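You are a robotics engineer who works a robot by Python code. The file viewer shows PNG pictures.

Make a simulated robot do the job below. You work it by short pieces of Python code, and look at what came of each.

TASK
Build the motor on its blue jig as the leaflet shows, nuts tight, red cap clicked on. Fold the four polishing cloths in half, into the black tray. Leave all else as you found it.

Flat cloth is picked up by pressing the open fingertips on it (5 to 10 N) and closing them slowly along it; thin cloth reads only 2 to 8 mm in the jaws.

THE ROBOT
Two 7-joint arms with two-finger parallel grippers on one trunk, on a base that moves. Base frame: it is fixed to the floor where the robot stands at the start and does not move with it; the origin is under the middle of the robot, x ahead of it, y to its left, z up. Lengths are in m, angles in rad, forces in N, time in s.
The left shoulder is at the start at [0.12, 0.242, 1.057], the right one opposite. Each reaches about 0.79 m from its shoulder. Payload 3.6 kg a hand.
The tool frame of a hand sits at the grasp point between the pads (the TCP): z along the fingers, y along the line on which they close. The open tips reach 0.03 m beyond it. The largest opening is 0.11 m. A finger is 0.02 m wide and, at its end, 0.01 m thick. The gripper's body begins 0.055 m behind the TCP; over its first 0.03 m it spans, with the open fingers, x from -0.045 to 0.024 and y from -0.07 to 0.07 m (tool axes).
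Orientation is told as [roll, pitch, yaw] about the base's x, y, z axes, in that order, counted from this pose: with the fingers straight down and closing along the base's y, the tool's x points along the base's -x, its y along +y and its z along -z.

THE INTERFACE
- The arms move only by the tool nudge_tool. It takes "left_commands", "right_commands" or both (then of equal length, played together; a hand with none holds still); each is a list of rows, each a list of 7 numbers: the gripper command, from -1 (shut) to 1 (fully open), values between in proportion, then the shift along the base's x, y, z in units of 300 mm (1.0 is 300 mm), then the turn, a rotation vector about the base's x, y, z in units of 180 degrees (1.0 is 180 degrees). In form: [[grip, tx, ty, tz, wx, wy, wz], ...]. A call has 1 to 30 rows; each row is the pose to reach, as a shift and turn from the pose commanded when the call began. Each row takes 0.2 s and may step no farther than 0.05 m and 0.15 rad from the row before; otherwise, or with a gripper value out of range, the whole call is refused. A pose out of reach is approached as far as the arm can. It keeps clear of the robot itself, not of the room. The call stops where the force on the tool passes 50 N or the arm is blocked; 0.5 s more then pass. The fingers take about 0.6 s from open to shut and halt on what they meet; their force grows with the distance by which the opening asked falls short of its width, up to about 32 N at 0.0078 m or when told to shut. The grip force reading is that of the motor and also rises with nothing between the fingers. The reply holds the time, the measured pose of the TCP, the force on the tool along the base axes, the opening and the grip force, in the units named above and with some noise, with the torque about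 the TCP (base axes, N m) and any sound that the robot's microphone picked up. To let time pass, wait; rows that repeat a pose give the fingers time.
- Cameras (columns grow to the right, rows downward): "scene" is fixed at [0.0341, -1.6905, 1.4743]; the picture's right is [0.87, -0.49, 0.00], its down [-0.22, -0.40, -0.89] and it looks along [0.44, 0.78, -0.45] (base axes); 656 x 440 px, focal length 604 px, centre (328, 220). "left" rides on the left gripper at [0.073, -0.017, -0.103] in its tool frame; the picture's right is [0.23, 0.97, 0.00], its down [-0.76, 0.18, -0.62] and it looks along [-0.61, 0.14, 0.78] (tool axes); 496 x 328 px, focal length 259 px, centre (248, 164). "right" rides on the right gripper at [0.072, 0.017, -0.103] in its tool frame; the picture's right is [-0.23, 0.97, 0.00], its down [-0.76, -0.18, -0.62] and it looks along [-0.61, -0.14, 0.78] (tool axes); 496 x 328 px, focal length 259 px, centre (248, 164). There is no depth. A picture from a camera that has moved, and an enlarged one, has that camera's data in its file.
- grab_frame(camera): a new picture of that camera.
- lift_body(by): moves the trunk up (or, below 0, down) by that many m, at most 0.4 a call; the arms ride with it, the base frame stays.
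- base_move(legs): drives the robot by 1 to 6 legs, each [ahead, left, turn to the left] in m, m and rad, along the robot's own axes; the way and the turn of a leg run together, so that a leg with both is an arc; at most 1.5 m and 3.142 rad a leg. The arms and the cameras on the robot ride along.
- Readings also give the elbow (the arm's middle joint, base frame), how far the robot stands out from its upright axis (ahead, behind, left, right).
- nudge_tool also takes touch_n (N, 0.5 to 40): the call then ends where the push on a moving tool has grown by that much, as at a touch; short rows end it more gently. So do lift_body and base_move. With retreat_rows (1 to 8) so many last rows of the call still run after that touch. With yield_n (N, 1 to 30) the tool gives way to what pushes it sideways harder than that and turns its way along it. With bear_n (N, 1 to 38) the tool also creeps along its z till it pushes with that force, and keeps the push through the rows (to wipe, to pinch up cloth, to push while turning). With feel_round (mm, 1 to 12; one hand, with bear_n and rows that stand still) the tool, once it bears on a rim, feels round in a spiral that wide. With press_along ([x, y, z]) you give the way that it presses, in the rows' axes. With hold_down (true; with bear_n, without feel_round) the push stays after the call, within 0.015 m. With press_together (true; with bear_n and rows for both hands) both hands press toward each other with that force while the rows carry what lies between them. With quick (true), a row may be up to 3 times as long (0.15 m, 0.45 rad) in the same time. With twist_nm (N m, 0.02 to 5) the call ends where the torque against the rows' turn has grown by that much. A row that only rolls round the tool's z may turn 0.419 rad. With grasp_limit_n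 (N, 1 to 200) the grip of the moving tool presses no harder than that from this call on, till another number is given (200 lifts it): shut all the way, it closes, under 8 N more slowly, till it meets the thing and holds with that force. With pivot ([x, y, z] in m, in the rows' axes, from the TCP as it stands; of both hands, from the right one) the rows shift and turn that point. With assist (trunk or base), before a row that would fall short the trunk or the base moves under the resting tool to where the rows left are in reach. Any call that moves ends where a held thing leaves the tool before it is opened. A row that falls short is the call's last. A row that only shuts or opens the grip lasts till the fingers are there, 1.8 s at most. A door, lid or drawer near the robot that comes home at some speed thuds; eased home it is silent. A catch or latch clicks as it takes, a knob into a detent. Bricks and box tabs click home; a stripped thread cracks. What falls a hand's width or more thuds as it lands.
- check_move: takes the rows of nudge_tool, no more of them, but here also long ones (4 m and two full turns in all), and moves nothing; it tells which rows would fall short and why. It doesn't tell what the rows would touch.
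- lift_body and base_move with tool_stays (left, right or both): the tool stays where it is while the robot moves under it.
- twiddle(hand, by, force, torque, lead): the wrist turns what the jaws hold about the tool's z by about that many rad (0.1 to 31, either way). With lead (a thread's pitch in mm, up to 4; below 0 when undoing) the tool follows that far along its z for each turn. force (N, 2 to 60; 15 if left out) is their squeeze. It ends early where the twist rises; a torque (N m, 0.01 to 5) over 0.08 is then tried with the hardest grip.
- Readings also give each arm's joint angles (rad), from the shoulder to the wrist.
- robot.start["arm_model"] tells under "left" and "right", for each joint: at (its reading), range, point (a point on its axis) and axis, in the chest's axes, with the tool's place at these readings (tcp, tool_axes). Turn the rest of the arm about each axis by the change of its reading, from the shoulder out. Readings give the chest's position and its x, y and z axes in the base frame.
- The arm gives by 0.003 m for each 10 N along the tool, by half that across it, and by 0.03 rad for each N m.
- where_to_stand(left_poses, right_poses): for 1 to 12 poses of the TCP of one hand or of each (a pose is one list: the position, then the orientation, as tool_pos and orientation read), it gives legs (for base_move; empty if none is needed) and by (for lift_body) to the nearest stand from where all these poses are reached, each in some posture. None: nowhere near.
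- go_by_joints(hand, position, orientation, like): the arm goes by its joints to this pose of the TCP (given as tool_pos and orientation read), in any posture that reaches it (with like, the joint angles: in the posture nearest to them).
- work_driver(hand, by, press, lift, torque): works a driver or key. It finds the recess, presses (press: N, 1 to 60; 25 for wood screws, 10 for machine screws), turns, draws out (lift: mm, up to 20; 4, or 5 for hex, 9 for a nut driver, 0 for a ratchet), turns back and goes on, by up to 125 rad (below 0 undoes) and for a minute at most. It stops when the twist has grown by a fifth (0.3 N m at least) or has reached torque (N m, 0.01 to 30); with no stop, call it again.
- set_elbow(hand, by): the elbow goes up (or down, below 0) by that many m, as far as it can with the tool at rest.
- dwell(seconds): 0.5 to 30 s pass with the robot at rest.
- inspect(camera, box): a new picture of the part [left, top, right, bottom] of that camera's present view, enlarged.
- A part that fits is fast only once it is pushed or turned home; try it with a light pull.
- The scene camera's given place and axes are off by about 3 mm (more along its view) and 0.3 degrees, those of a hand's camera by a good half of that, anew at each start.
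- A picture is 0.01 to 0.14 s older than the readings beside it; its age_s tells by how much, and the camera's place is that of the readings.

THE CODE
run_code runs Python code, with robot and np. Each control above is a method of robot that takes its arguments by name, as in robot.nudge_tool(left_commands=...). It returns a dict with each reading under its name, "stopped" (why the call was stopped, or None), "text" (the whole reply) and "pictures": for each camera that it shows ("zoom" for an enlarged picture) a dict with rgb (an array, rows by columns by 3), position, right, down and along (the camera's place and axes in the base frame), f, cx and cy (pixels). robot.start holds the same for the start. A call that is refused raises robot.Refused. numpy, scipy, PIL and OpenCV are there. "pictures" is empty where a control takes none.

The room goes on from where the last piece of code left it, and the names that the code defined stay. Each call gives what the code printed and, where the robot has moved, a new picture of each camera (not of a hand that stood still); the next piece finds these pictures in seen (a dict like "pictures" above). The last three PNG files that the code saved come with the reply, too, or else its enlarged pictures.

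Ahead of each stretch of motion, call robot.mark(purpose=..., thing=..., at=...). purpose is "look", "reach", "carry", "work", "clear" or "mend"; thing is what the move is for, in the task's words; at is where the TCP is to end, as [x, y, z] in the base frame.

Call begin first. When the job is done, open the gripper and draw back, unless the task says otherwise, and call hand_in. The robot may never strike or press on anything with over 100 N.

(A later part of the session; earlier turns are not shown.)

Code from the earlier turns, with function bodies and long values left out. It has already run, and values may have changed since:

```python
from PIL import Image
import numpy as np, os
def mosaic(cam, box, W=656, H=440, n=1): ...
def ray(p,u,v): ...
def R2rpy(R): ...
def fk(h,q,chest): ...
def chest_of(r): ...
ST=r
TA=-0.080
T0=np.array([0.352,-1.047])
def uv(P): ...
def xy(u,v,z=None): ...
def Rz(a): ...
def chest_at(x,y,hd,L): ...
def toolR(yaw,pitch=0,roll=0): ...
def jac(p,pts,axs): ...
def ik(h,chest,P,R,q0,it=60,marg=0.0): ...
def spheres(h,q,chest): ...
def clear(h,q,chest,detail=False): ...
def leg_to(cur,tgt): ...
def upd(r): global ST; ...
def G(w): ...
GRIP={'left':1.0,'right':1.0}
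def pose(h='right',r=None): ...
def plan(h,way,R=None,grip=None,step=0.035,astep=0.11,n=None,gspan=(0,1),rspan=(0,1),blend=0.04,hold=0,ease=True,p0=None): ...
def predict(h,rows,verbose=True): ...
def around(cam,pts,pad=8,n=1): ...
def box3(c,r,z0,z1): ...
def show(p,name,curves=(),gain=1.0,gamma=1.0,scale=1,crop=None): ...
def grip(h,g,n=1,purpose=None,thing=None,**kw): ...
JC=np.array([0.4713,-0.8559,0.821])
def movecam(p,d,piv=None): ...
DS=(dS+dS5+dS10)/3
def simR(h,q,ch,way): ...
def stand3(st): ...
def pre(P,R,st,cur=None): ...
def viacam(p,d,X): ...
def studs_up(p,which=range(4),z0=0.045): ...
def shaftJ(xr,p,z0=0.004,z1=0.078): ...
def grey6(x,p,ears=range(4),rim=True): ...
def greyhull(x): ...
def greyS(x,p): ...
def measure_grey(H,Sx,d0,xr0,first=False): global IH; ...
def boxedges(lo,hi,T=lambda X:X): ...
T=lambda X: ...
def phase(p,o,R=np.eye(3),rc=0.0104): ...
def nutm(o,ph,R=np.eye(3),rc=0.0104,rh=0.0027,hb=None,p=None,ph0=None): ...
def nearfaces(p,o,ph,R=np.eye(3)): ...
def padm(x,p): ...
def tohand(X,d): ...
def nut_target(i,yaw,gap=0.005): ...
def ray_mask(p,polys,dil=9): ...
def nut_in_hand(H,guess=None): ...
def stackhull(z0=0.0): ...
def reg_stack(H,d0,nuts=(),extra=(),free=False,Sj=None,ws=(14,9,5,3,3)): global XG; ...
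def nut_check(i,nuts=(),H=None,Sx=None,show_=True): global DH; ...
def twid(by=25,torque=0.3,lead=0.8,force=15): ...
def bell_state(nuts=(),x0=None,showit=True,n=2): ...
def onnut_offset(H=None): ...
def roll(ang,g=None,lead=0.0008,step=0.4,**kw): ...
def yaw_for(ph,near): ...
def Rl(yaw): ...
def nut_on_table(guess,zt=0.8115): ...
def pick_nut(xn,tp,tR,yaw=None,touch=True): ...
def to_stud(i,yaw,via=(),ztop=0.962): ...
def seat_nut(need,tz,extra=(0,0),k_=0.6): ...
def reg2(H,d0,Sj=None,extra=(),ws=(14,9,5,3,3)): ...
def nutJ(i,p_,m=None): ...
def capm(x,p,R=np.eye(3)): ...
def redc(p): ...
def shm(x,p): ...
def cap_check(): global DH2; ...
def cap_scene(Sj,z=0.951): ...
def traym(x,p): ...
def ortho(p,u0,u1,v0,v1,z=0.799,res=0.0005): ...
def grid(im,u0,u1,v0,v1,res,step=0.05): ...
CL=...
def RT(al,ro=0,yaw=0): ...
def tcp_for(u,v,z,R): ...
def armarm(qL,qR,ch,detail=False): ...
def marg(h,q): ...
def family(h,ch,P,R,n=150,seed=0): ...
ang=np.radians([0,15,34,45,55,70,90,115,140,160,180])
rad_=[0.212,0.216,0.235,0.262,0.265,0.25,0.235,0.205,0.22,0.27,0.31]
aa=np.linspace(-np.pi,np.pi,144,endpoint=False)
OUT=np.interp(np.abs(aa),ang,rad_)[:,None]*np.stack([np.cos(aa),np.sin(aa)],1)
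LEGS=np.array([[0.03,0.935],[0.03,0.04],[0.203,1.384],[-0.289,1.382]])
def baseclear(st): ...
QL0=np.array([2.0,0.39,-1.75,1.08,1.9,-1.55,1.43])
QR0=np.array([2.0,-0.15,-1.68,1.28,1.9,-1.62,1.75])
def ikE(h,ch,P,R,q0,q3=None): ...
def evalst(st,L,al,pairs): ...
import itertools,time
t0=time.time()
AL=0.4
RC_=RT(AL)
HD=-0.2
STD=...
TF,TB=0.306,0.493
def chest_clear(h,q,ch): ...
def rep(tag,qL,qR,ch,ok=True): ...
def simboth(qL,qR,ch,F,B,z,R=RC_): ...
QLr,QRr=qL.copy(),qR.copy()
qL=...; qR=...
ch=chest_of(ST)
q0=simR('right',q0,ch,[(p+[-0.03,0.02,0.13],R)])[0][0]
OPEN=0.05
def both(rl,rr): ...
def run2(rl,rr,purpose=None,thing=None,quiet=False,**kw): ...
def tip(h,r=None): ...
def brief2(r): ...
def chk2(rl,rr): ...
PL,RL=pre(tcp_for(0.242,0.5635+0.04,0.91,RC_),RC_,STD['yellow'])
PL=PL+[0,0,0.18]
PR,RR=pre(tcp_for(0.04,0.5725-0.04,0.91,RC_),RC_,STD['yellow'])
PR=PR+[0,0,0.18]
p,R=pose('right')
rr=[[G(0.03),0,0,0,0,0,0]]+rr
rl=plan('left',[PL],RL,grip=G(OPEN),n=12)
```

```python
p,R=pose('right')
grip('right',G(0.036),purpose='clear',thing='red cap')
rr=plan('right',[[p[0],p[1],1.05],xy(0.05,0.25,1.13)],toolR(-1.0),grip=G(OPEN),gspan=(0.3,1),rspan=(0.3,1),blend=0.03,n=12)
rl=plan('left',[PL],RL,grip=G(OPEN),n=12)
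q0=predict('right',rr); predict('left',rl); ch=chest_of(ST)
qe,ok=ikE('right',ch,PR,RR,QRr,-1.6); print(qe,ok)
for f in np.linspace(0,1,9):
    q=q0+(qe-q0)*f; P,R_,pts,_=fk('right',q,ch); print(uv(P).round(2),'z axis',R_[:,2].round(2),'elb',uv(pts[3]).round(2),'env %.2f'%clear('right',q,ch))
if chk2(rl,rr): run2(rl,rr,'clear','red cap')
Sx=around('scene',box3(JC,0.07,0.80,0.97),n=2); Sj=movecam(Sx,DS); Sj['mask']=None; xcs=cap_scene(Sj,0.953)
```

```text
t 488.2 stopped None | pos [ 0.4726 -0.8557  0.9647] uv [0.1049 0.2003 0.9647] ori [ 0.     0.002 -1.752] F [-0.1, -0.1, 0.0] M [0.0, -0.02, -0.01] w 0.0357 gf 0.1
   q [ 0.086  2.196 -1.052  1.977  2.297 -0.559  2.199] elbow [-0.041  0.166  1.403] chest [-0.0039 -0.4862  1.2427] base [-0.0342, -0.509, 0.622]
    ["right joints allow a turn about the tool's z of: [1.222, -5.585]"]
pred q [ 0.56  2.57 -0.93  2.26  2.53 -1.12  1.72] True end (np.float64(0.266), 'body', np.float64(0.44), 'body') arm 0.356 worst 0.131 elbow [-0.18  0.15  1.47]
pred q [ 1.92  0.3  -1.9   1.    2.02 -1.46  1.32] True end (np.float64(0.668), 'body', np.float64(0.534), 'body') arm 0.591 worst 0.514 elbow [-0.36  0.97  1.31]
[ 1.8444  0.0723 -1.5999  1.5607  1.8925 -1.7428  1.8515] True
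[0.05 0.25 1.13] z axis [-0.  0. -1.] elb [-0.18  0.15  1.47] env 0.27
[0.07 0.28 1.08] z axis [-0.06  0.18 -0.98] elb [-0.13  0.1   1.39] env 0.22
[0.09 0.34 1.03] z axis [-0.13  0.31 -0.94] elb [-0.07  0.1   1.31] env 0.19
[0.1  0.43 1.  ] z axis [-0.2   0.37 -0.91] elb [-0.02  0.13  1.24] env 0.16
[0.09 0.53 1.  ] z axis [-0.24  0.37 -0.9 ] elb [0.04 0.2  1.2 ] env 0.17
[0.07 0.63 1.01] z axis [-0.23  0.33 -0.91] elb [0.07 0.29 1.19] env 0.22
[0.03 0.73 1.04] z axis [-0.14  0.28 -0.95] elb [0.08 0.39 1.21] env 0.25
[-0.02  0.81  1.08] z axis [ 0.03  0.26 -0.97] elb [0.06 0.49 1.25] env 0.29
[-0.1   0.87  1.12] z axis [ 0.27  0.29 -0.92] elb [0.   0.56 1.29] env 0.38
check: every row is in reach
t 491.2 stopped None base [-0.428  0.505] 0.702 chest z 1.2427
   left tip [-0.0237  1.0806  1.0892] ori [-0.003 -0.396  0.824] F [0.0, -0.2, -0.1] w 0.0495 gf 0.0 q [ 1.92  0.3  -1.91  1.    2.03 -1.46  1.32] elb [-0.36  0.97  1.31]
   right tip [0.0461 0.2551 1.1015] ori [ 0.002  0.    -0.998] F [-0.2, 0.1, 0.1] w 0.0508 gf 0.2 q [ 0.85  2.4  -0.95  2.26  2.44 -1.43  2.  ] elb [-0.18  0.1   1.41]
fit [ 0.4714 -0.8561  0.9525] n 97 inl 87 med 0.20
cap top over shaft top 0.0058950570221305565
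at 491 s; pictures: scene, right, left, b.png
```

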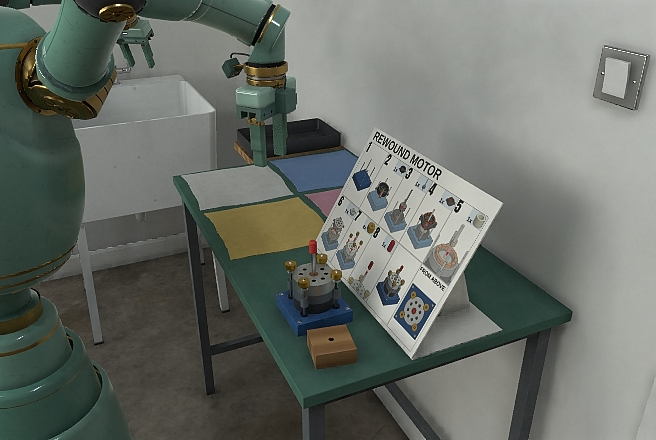

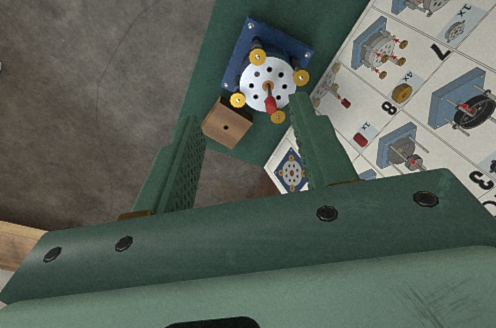

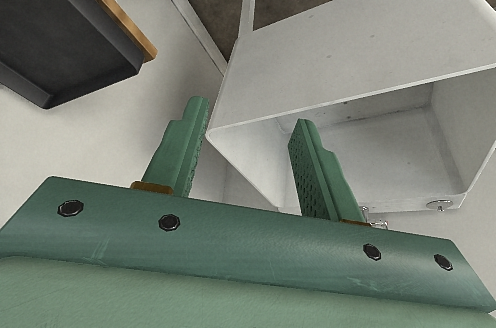

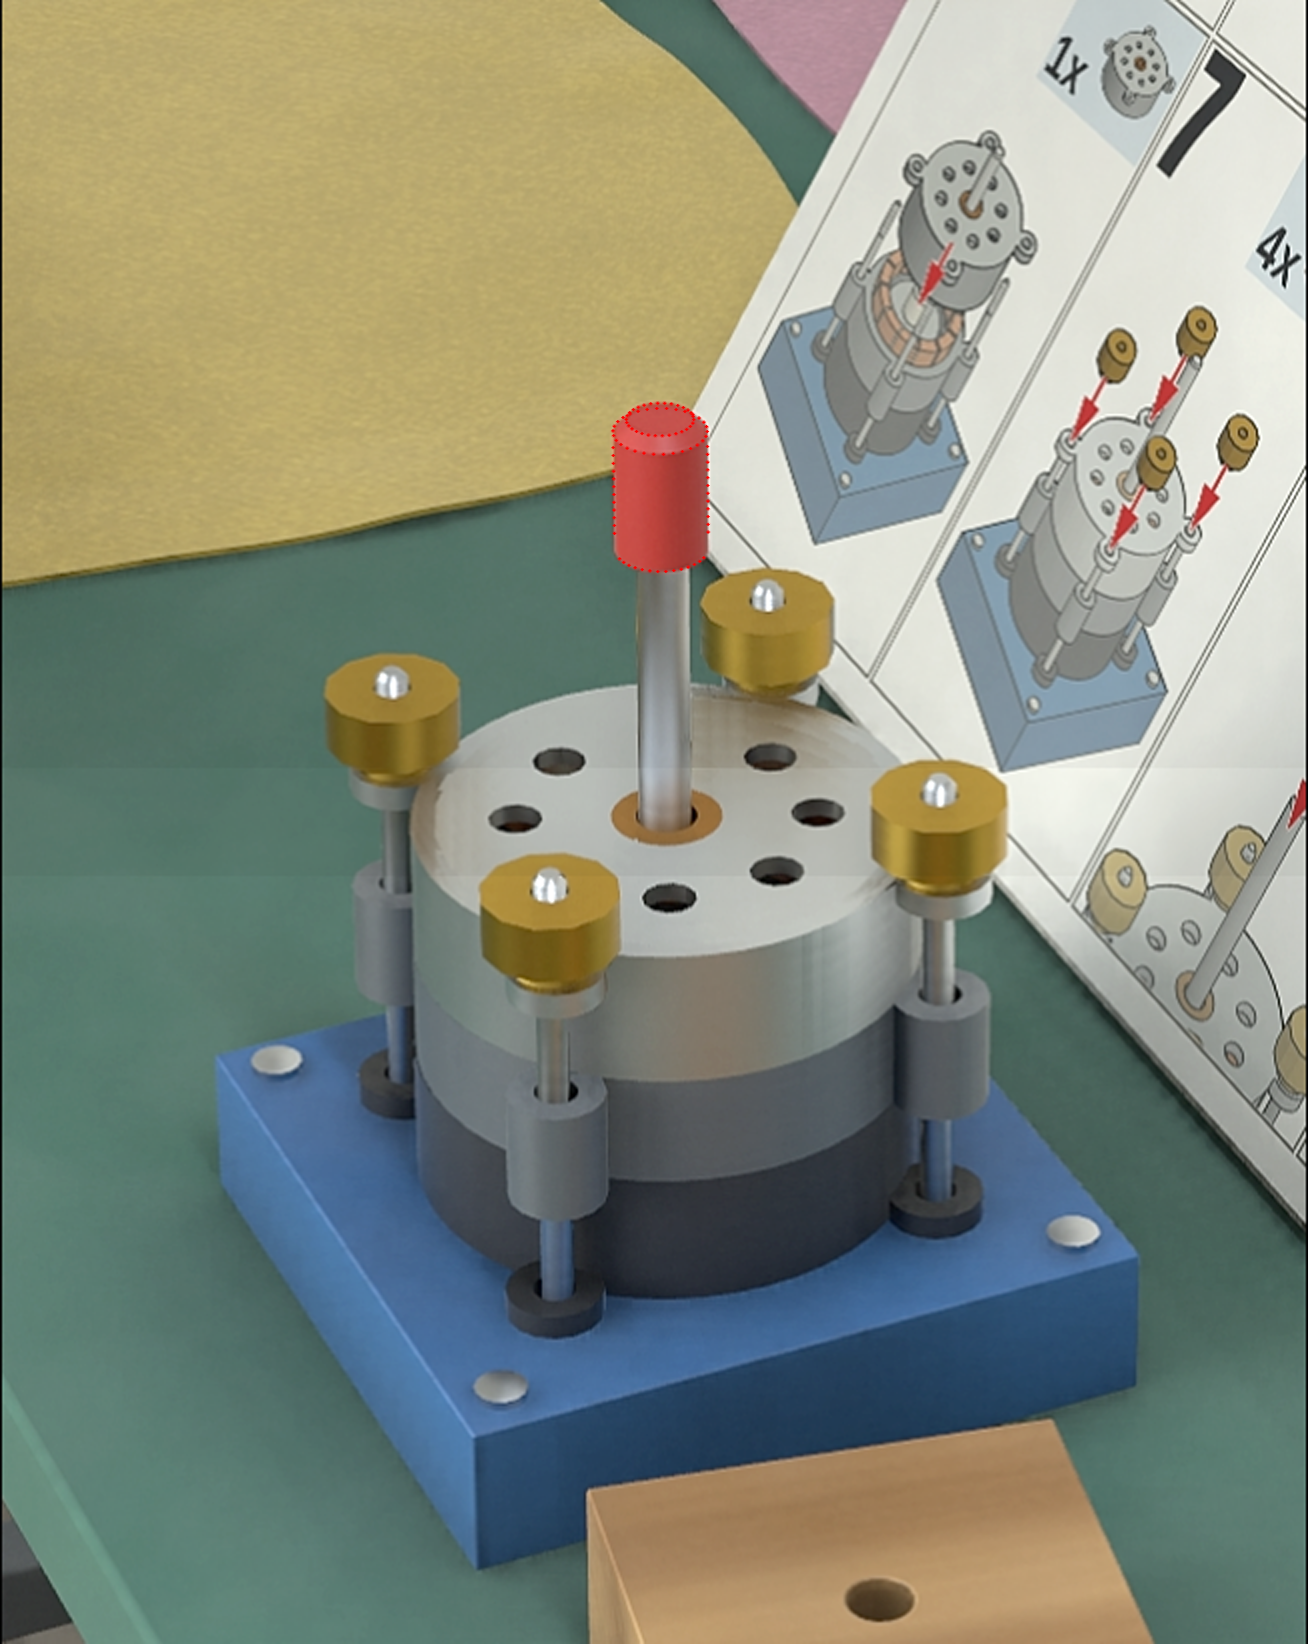

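```python
ch=chest_of(ST); q0=np.array(ST['right_joint angles']); qL=np.array(ST['left_joint angles'])
lo=9
for f in np.linspace(0,1,21):
    q=q0+(qe-q0)*f; P=fk('right',q,ch)[0]; lo=min(lo,armarm(qL,q,ch))
    if round(f*20)%4==0: print(uv(P).round(2),end=' ')
print('aa',lo)
robot.mark(purpose='reach',thing='yellow polishing cloth',at=[float(a) for a in PR])
r=upd(robot.go_by_joints(hand='right',position=[float(a) for a in PR],orientation=[float(a) for a in R2rpy(RR)],like=[float(a) for a in qe])); brief2(r)
```

```text
[0.05 0.25 1.13] [0.1  0.34 1.07] [0.12 0.48 1.03] [0.09 0.63 1.04] [0.02 0.77 1.08] [-0.1   0.87  1.12] aa 0.0462795758168022
t 495.5 stopped None base [-0.428  0.505] 0.702 chest z 1.2433
   left tip [-0.023   1.0803  1.0894] ori [-0.003 -0.396  0.824] F [0.0, 0.1, -0.1] w 0.0495 gf 0.1 q [ 1.92  0.3  -1.91  1.    2.02 -1.46  1.32] elb [-0.36  0.97  1.31]
   right tip [-0.0923  0.8782  1.0904] ori [-0.003 -0.4    0.826] F [-0.2, -0.2, 0.2] w 0.0508 gf 0.1 q [ 1.84  0.07 -1.6   1.56  1.89 -1.75  1.85] elb [0.   0.57 1.29]
at 495 s; pictures: scene, right
```

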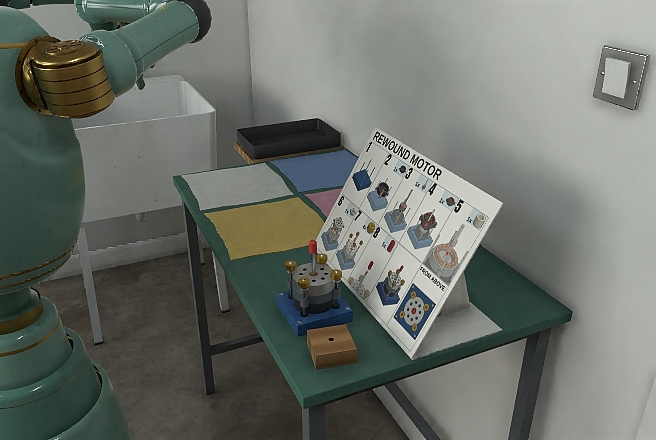

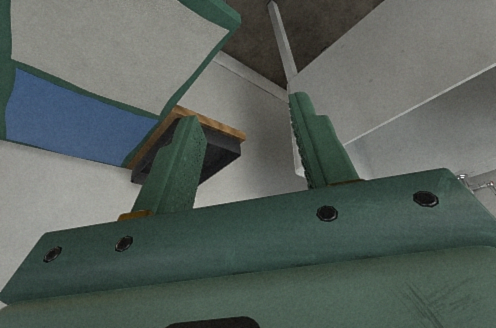

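```python
def drive2(sts,purpose,thing,**kw):
    cur=np.array(ST['robot x, y, heading']); legs=[]; c=cur
    for st in sts: t=stand3(st); legs.append(leg_to(c,t)); c=t
    p=np.array(ST['right_tool_pos']); pe=Rz(c[2]-cur[2])@(p-[cur[0],cur[1],0])+[c[0],c[1],0]
    robot.mark(purpose=purpose,thing=thing,at=[float(a) for a in pe]); r=upd(robot.base_move(legs=legs,**kw)); brief2(r); return r
r=drive2([STD['yellow']],'reach','yellow polishing cloth')
if not r['stopped']:
    p=pose('right')[0]; robot.mark(purpose='reach',thing='yellow polishing cloth',at=[float(p[0]),float(p[1]),float(p[2]-0.18)])
    r=upd(robot.lift_body(by=-0.18)); brief2(r)
```

```text
t 498.2 stopped None base [-0.461  0.565] -0.189 chest z 1.2432
   left tip [0.2405 0.6112 1.0896] ori [-0.004 -0.396 -0.068] F [0.0, -0.1, 0.0] w 0.0495 gf 0.1 q [ 1.92  0.3  -1.91  1.    2.03 -1.46  1.32] elb [-0.05  0.8   1.31]
   right tip [0.0393 0.5381 1.0896] ori [-0.002 -0.4   -0.068] F [-0.3, 0.1, -0.1] w 0.0508 gf 0.1 q [ 1.84  0.07 -1.6   1.56  1.89 -1.75  1.85] elb [-0.14  0.27  1.29]
t 501.1 stopped None base [-0.461  0.565] -0.189 chest z 1.064
   left tip [0.2402 0.6111 0.9107] ori [-0.007 -0.396 -0.067] F [0.3, 0.1, 0.4] w 0.0495 gf 0.0 q [ 1.94  0.51 -1.52  1.42  1.84 -1.8   1.67] elb [0.   0.85 1.08]
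   right tip [0.038  0.5385 0.9105] ori [-0.003 -0.4   -0.068] F [-0.2, 0.4, 0.1] w 0.0508 gf 0.2 q [ 2.23  0.06 -1.75  1.79  1.97 -1.58  2.02] elb [-0.1   0.26  1.17]
at 501 s; pictures: scene, right, left
```

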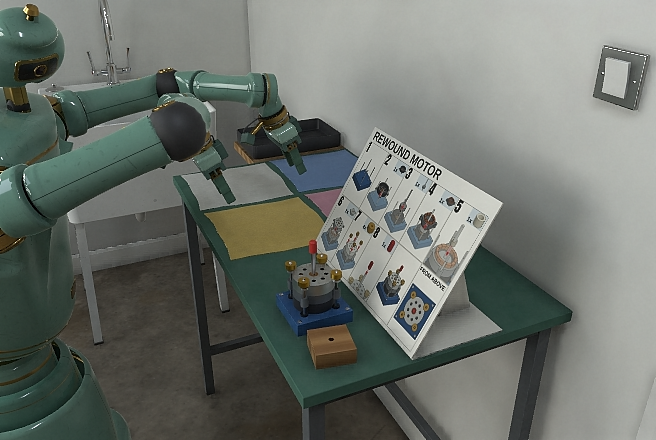

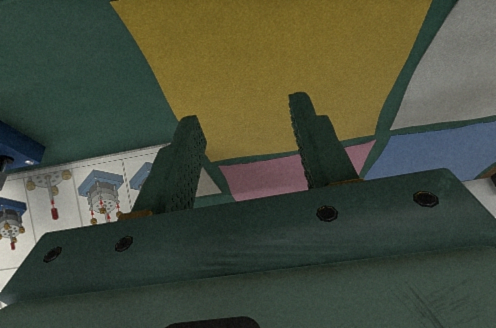

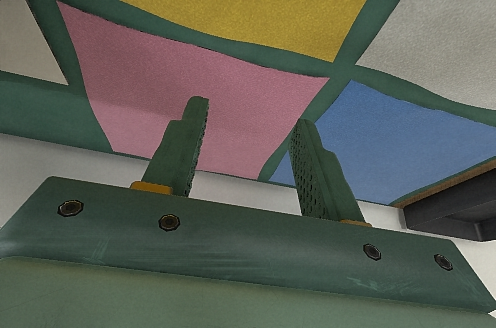

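```python
def look2(bx,z=0.799,res=0.0006,name='a.png',box=[0,0,496,220]):
    global HL,HR
    HL=mosaic('left',box,n=1); HR=mosaic('right',box,n=1)
    ims=[grid(np.clip(255*(ortho(p_,*bx,z=z,res=res)/255.)**0.75*1.1,0,255).astype(np.uint8),*bx,res) for p_ in (HL,HR)]
    Image.fromarray(np.hstack(ims)).save(name)
look2((0.0,0.56,0.40,0.78),res=0.0005)
```

```text
at 501 s; pictures: a.png
```

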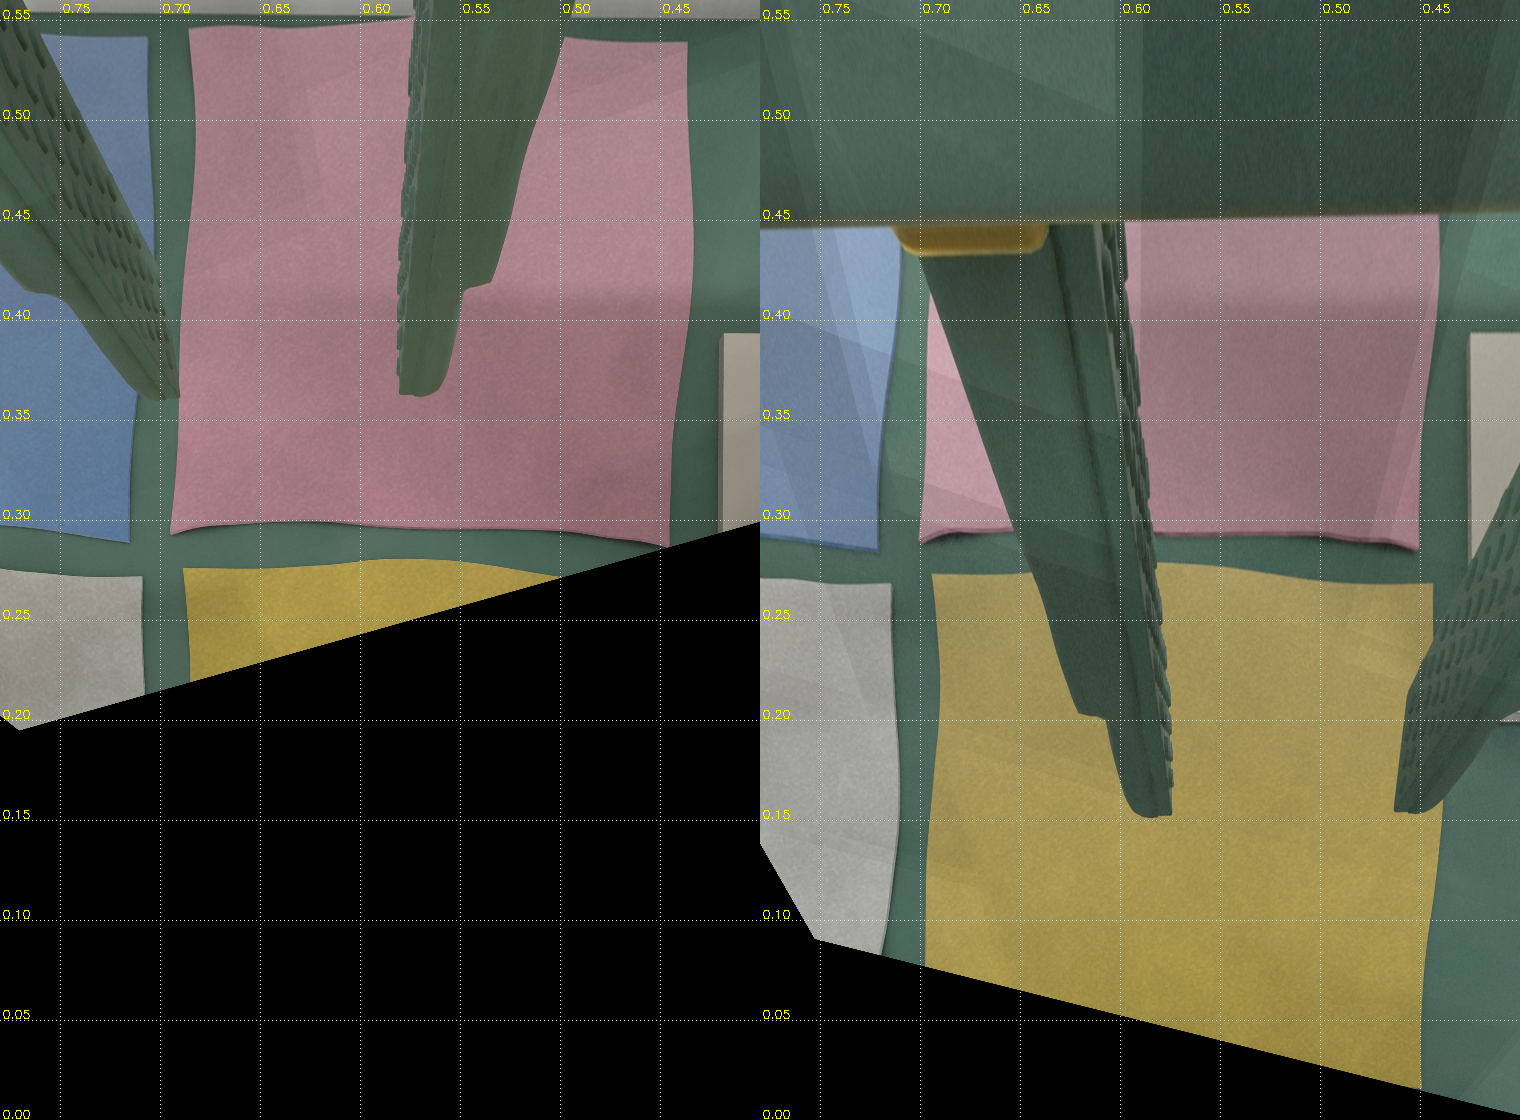

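```python
def plan2(wayF,wayB,R=None,grip=None,n=None,**kw):
    R=RC_ if R is None else R
    wl=[tcp_for(*w,R) for w in wayB]; wr=[tcp_for(*w,R) for w in wayF]
    if n is None: n=max(len(plan('left',wl,R,**kw)),len(plan('right',wr,R,**kw)))
    return plan('left',wl,R,grip=grip,n=n,**kw),plan('right',wr,R,grip=grip,n=n,**kw)
def pred2(rl,rr):
    qL=predict('left',rl,False); qR=predict('right',rr,False); rep('pred',qL,qR,chest_of(ST))
def pinch(thing,bear=7,w0=OPEN,n=8,pre_=5):
    gs=[G(w0)]*pre_+[G(w0*(1-k_/n)) for k_ in range(1,n+1)]+[-1.0]
    rows=[[float(g),0,0,0,0,0,0] for g in gs]
    return run2(rows,rows,'work',thing,bear_n=bear,press_along=[0,0,-1])
TH='yellow polishing cloth'
F,B=(0.055,0.574),(0.243,0.563)
rl,rr=plan2([(*F,0.83),(*F,0.804)],[(*B,0.83),(*B,0.804)],step=0.025,blend=0.02); print(len(rl)); pred2(rl,rr)
if chk2(rl,rr):
    r=run2(rl,rr,'reach',TH)
    Sx=around('scene',[xy(u,v,z) for u in (0,0.3) for v in (0.43,0.72) for z in (0.8,0.9)],n=1); show(Sx,'b.png',gain=1.2,gamma=0.85)
```

```text
7
pred         True L [ 1.75  0.37 -1.57  1.3   1.6  -1.61  1.65] R [ 2.01 -0.09 -1.88  1.63  1.71 -1.47  2.04] aa (0.028, 'cam', 'box') chest 0.25 0.12 env 0.063 0.196 elb z 1.03 1.10
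check: every row is in reach
t 503.6 stopped None base [-0.461  0.565] -0.189 chest z 1.0638
   left tip [0.2429 0.5634 0.8029] ori [-0.002 -0.402 -0.077] F [0.1, 0.1, 0.2] w 0.0495 gf 0.1 q [ 1.74  0.37 -1.56  1.3   1.59 -1.61  1.66] elb [0.01 0.81 1.03]
   right tip [0.0561 0.5741 0.8048] ori [ 0.004 -0.401 -0.082] F [0.2, -0.4, 5.0] w 0.0497 gf 0.1 q [ 2.01 -0.09 -1.88  1.63  1.71 -1.46  2.05] elb [-0.08  0.3   1.1 ]
at 504 s; pictures: scene, right, left, b.png
```

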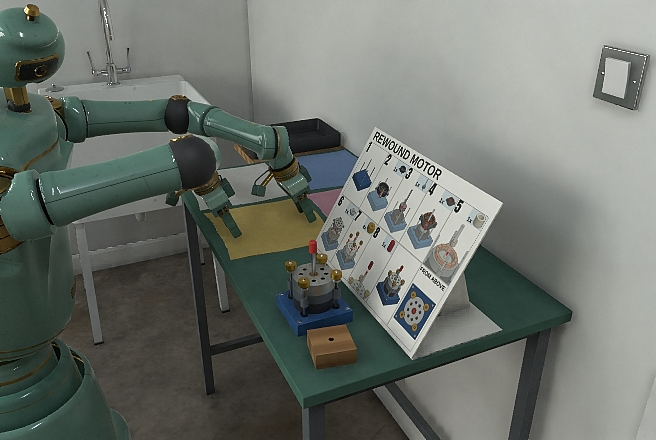

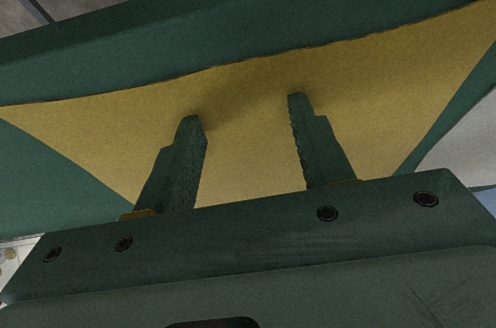

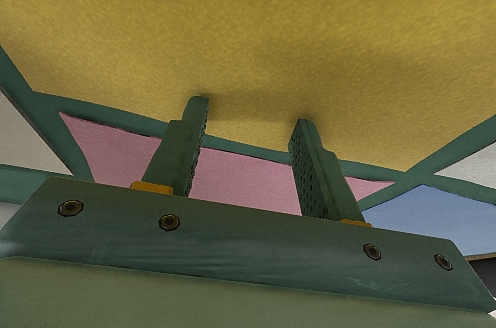

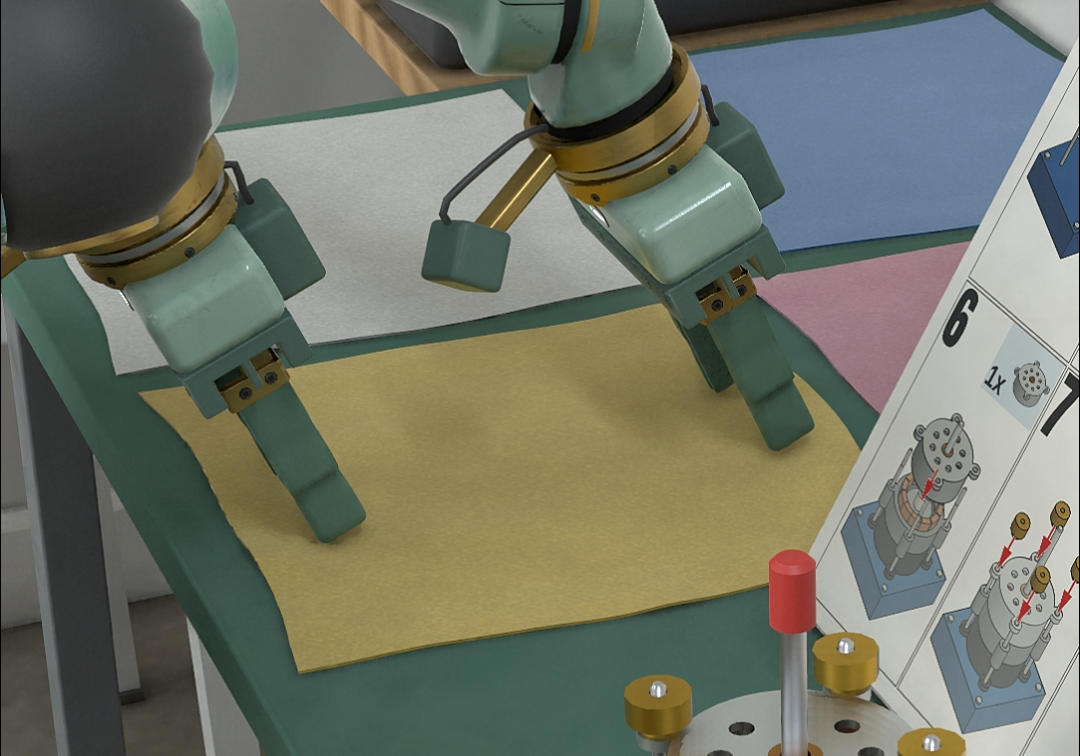

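```python
r=pinch(TH); print([l for l in r['text'].split('\n') if 'moment' in l])
Sx=around('scene',[xy(u,v,z) for u in (0,0.3) for v in (0.43,0.72) for z in (0.8,0.9)],n=1); show(Sx,'b.png',gain=1.2,gamma=0.85)
```

```text
t 508.3 stopped None base [-0.461  0.565] -0.189 chest z 1.0643
   left tip [0.2419 0.5618 0.8013] ori [-0.002 -0.402 -0.08 ] F [-0.8, 0.2, 5.6] w 0.0021 gf 31.8 q [ 1.74  0.36 -1.56  1.3   1.59 -1.61  1.65] elb [0.01 0.81 1.02]
   right tip [0.0558 0.5737 0.8047] ori [ 0.002 -0.401 -0.078] F [-0.6, -0.9, 8.9] w 0.0021 gf 32.2 q [ 2.01 -0.09 -1.88  1.63  1.71 -1.46  2.04] elb [-0.08  0.3   1.1 ]
['left_moment: [-0.02, 0.06, -0.02]', 'right_moment: [-0.03, -0.04, -0.01]']
at 508 s; pictures: scene, right, left, b.png
```

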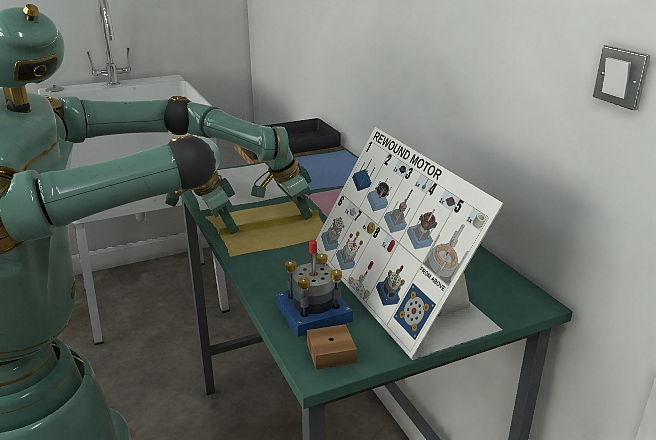

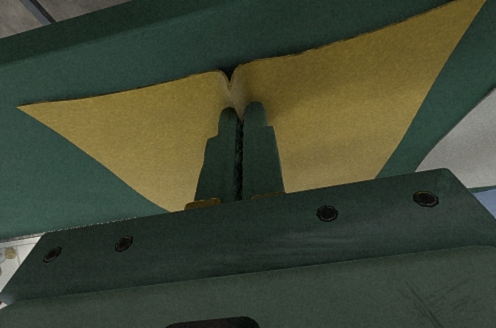

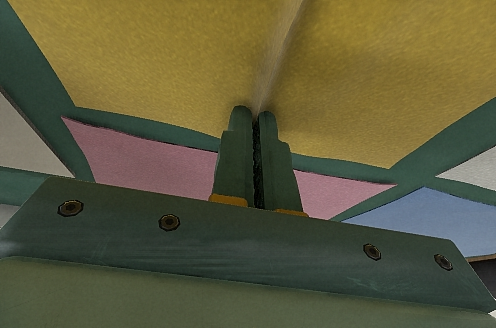

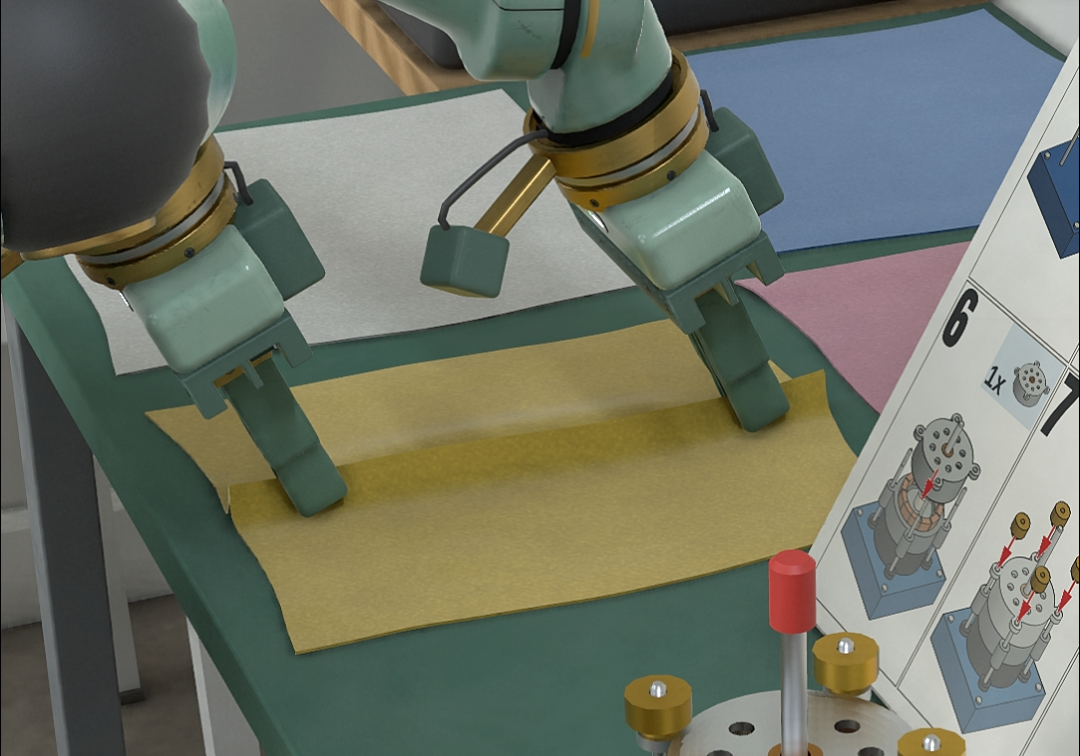

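```python
STD['tray']=(-0.225,1.08,HD)
def line_clear(a,b): return min(baseclear(np.array(a)+(np.array(b)-a)*f) for f in np.linspace(0,1,30))
def cur_st(): b=ST['robot x, y, heading']; return np.r_[uv(np.array(b[:2])),b[2]-TA]
print('base clear',line_clear(cur_st(),STD['tray']))
def lift_rows(vs=1.025,zt=0.965,zup=0.9,st=None):
    st=STD['tray'] if st is None else st
    tF,tB=tip('right'),tip('left'); span=np.hypot(tB[0]-tF[0],(tB[1]+0.004)-tF[1]); uc=0.3995
    PF,RF=pre(tcp_for(uc-span/2,vs+0.002,zt+0.002,RC_),RC_,st); PB,RB=pre(tcp_for(uc+span/2,vs-0.002,zt-0.002,RC_),RC_,st)
    pF,pB=pose('right')[0],pose('left')[0]; dz=zup-0.803
    n=12
    return plan('left',[pB+[0,0,dz],PB],RB,n=n,blend=0.04),plan('right',[pF+[0,0,dz],PF],RF,n=n,blend=0.04)
rl,rr=lift_rows(); pred2(rl,rr); print(np.array(rl[-1][1:4])*.3,np.array(rr[-1][1:4])*.3)
if chk2(rl,rr):
    r=run2(rl,rr,'work',TH)
    Sx=around('scene',[xy(u,v,z) for u in (0,0.32) for v in (0.43,0.65) for z in (0.8,1.0)],n=1); show(Sx,'b.png',gain=1.2,gamma=0.85)
```

```text
base clear 0.0504790651871368
pred         True L [ 2.01  0.15 -1.47  0.98  1.9  -1.88  1.61] R [ 2.28  0.11 -1.68  1.65  2.1  -1.65  1.85] aa (0.025, 'cam', 'box') chest 0.23 0.11 env 0.084 0.245 elb z 1.11 1.19
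[ 0.0117 -0.0467  0.1617] [ 0.0107 -0.0565  0.1623]
check: every row is in reach
t 511.4 stopped None base [-0.461  0.565] -0.189 chest z 1.064
   left tip [0.2582 0.5177 0.959 ] ori [ 0.008 -0.403 -0.073] F [-0.1, 0.1, -0.1] w 0.0021 gf 32.2 q [ 2.    0.16 -1.46  0.99  1.88 -1.89  1.62] elb [0.01 0.74 1.11]
   right tip [0.0711 0.5179 0.9638] ori [ 0.    -0.398 -0.07 ] F [-0.2, 0.3, -0.1] w 0.0021 gf 32.3 q [ 2.28  0.12 -1.69  1.66  2.09 -1.64  1.85] elb [-0.11  0.25  1.19]
at 512 s; pictures: scene, right, left, b.png
```

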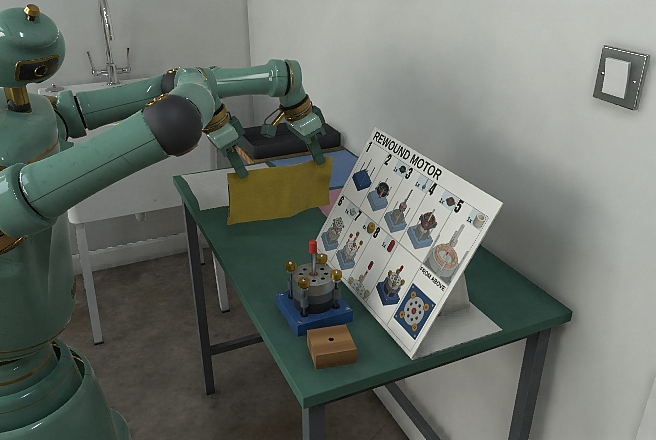

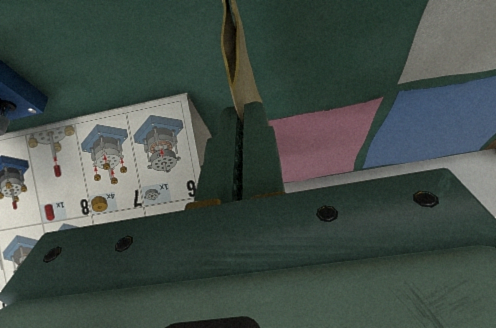

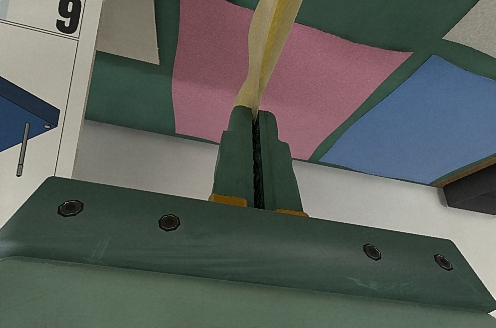

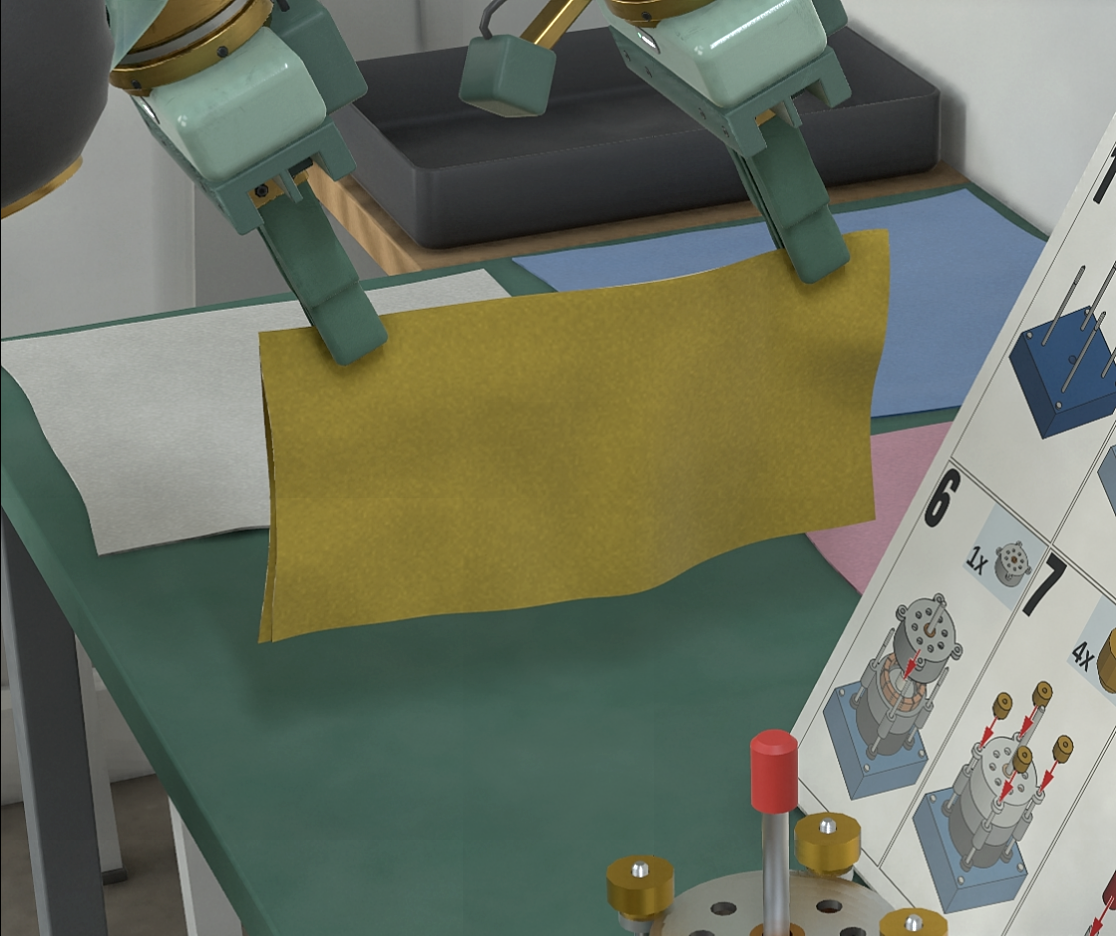

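```python
def onv(p,a,b,v):
    o,d=ray(p,a,b); ou=uv(o); du=uv(o+d)-ou; return ou+du*(v-ou[1])/du[1]
Sj=movecam(Sx,DS)
for nm,(a,b) in dict(TF=(260,333),TB=(888,229),BF=(270,641),BB=(875,519),Bm=(640,593),tipF=(345,365),tipB=(812,283)).items(): print(nm,onv(Sj,a,b,0.515 if nm[0]!='t' else 0.508))
r=drive2([STD['tray']],'carry',TH)
look2((0.2,0.6,0.9,1.25),z=0.84,res=0.0005)
Sx=around('scene',[xy(u,v,z) for u in (0.22,0.56) for v in (0.97,1.2) for z in (0.8,1.0)],n=1); show(Sx,'b.png',gain=1.2,gamma=0.85,scale=1.3)
```

```text
TF [0.0403 0.515  0.9736]
TB [0.2883 0.515  0.9735]
BF [0.0346 0.515  0.8505]
BB [0.2831 0.515  0.8513]
Bm [0.1823 0.515  0.8395]
tipF [0.0687 0.508  0.9588]
tipB [0.2532 0.508  0.9597]
t 515.2 stopped None base [-0.224  1.072] -0.205 chest z 1.0641
   left tip [0.4916 1.0163 0.9587] ori [ 0.003 -0.398 -0.084] F [-0.5, 0.1, 0.1] w 0.0021 gf 32.4 q [ 2.    0.16 -1.46  0.99  1.88 -1.89  1.62] elb [0.25 1.25 1.11]
   right tip [0.3042 1.0196 0.9637] ori [ 0.002 -0.398 -0.082] F [0.3, 0.3, 0.0] w 0.0021 gf 32.0 q [ 2.28  0.12 -1.69  1.66  2.09 -1.64  1.85] elb [0.12 0.75 1.19]
at 517 s; pictures: scene, right, left, a.png, b.png
```

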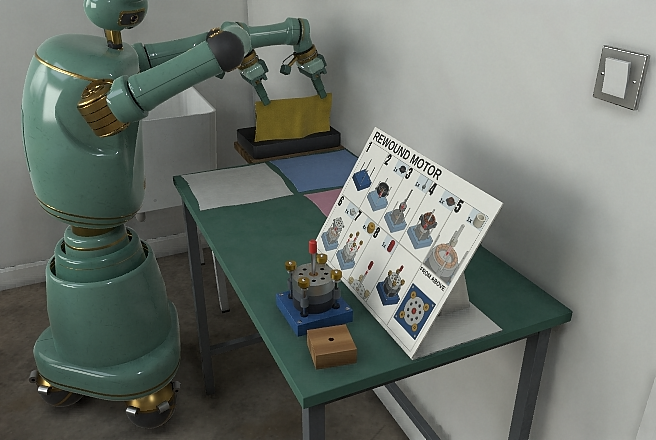

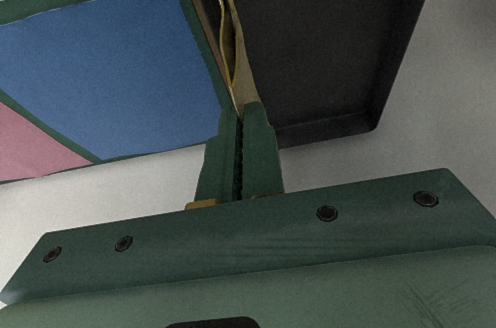

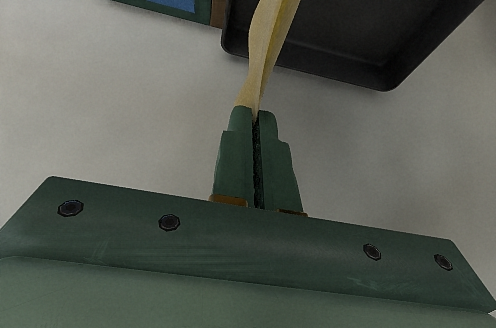

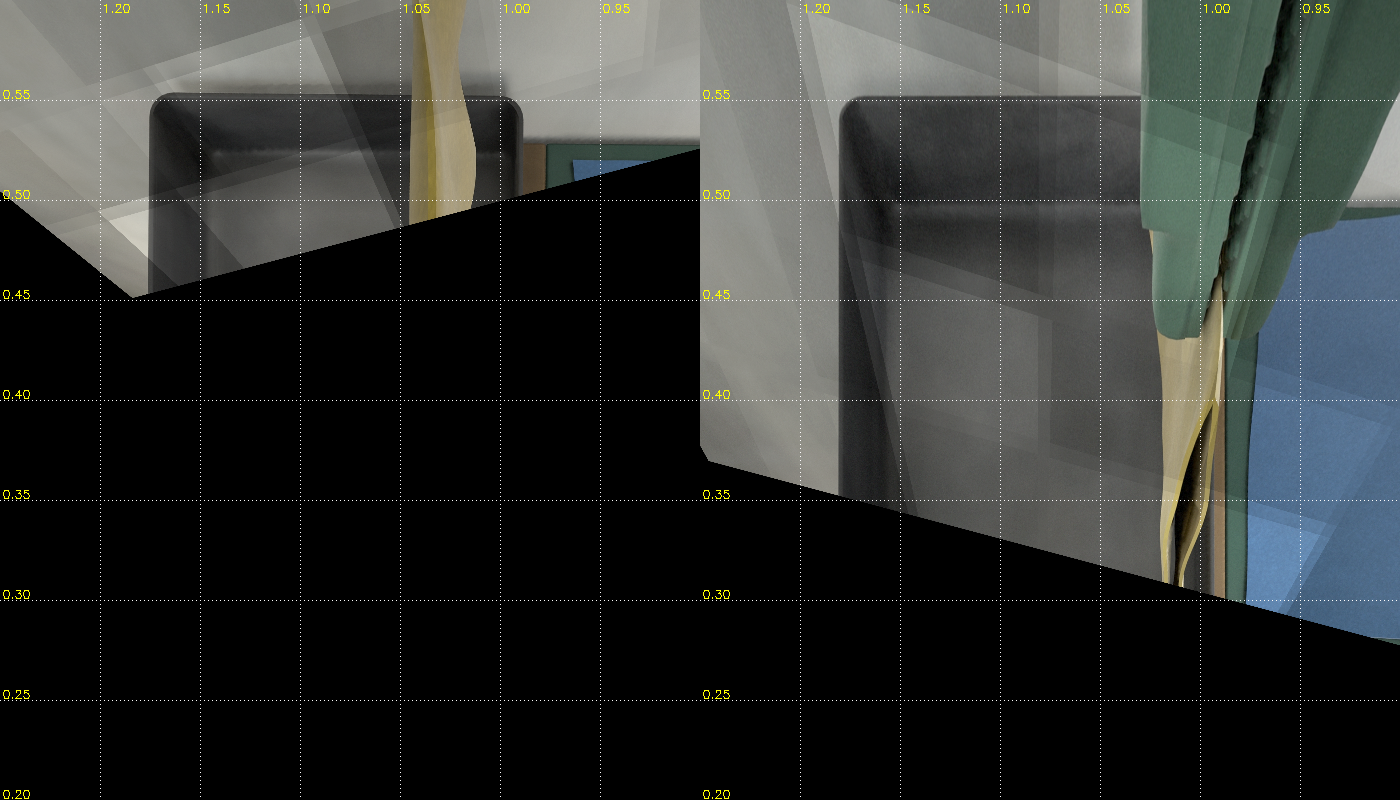

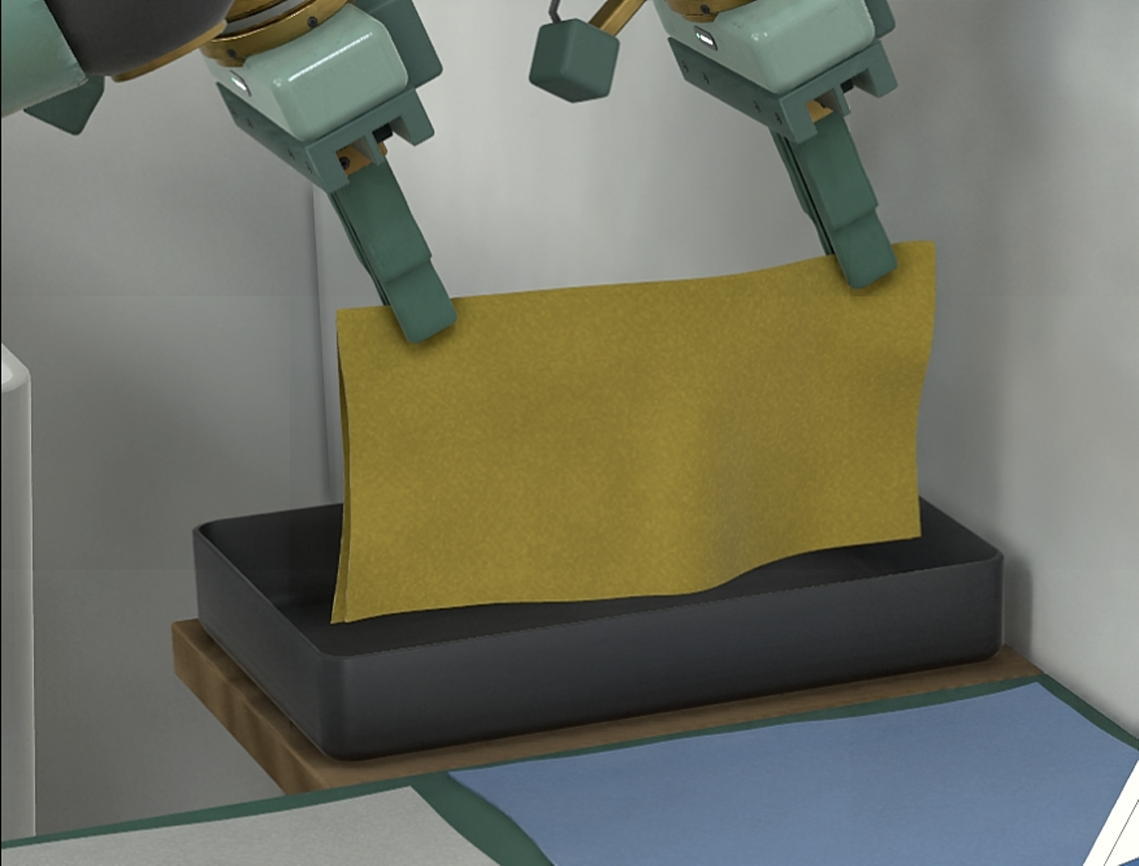

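```python
def lay_rows(zf=0.800,v0=1.012,ve=1.129,hang=0.108,hend=0.008,uc=0.405,n=14):
    tF,tB=tip('right'),tip('left'); span=np.hypot(tB[0]-tF[0],(tB[1]+0.004)-tF[1])
    D=ve-v0; prof=[(0,hang+0.012),(0.012,hang-0.002),(0.030,hang-0.014),(0.052,0.074),(0.08,0.045),(0.102,0.022),(0.117,hend)]
    prof=[(a*D/0.117,h) for a,h in prof]
    wB=[(uc+span/2,v0+a,zf+h) for a,h in prof]; wF=[(uc-span/2,v0+a+0.004,zf+h+0.004) for a,h in prof]
    return plan2(wF,wB,n=n,blend=0.012)
rl,rr=lay_rows(); pred2(rl,rr); print((tip('left')+uv(T0.tolist()+[0]+np.array([r_[1:4] for r_ in rl])*.3)).round(3).T)
if chk2(rl,rr):
    r=run2(rl,rr,'carry',TH)
    Sx=around('scene',[xy(u,v,z) for u in (0.22,0.56) for v in (0.97,1.2) for z in (0.8,0.92)],n=1); show(Sx,'b.png',gain=1.3,gamma=0.8,scale=1.3)
```

```text
pred         True L [ 1.73  0.52 -1.52  1.33  1.59 -1.59  1.53] R [ 1.98 -0.27 -1.84  1.35  1.78 -1.48  1.93] aa (0.026, 'cam', 'box') chest 0.27 0.12 env 0.050 0.237 elb z 1.03 1.09
[[0.493 0.495 0.498 0.499 0.499 0.499 0.499 0.499 0.499 0.499 0.499 0.499 0.499 0.499]
 [1.016 1.014 1.013 1.021 1.033 1.046 1.058 1.07  1.081 1.092 1.104 1.115 1.124 1.129]
 [0.952 0.94  0.924 0.91  0.9   0.89  0.879 0.868 0.856 0.845 0.833 0.821 0.812 0.808]]
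check: every row is in reach
t 520.0 stopped None base [-0.224  1.072] -0.205 chest z 1.0642
   left tip [0.4982 1.1292 0.8078] ori [ 0.    -0.398 -0.084] F [-0.4, -0.4, 0.9] w 0.0021 gf 32.4 q [ 1.72  0.52 -1.49  1.33  1.59 -1.6   1.52] elb [0.24 1.36 1.02]
   right tip [0.3109 1.1332 0.8122] ori [ 0.002 -0.396 -0.084] F [0.0, 0.1, 0.9] w 0.0021 gf 32.1 q [ 1.98 -0.27 -1.84  1.35  1.78 -1.48  1.93] elb [0.15 0.86 1.09]
at 520 s; pictures: scene, right, left, b.png
```

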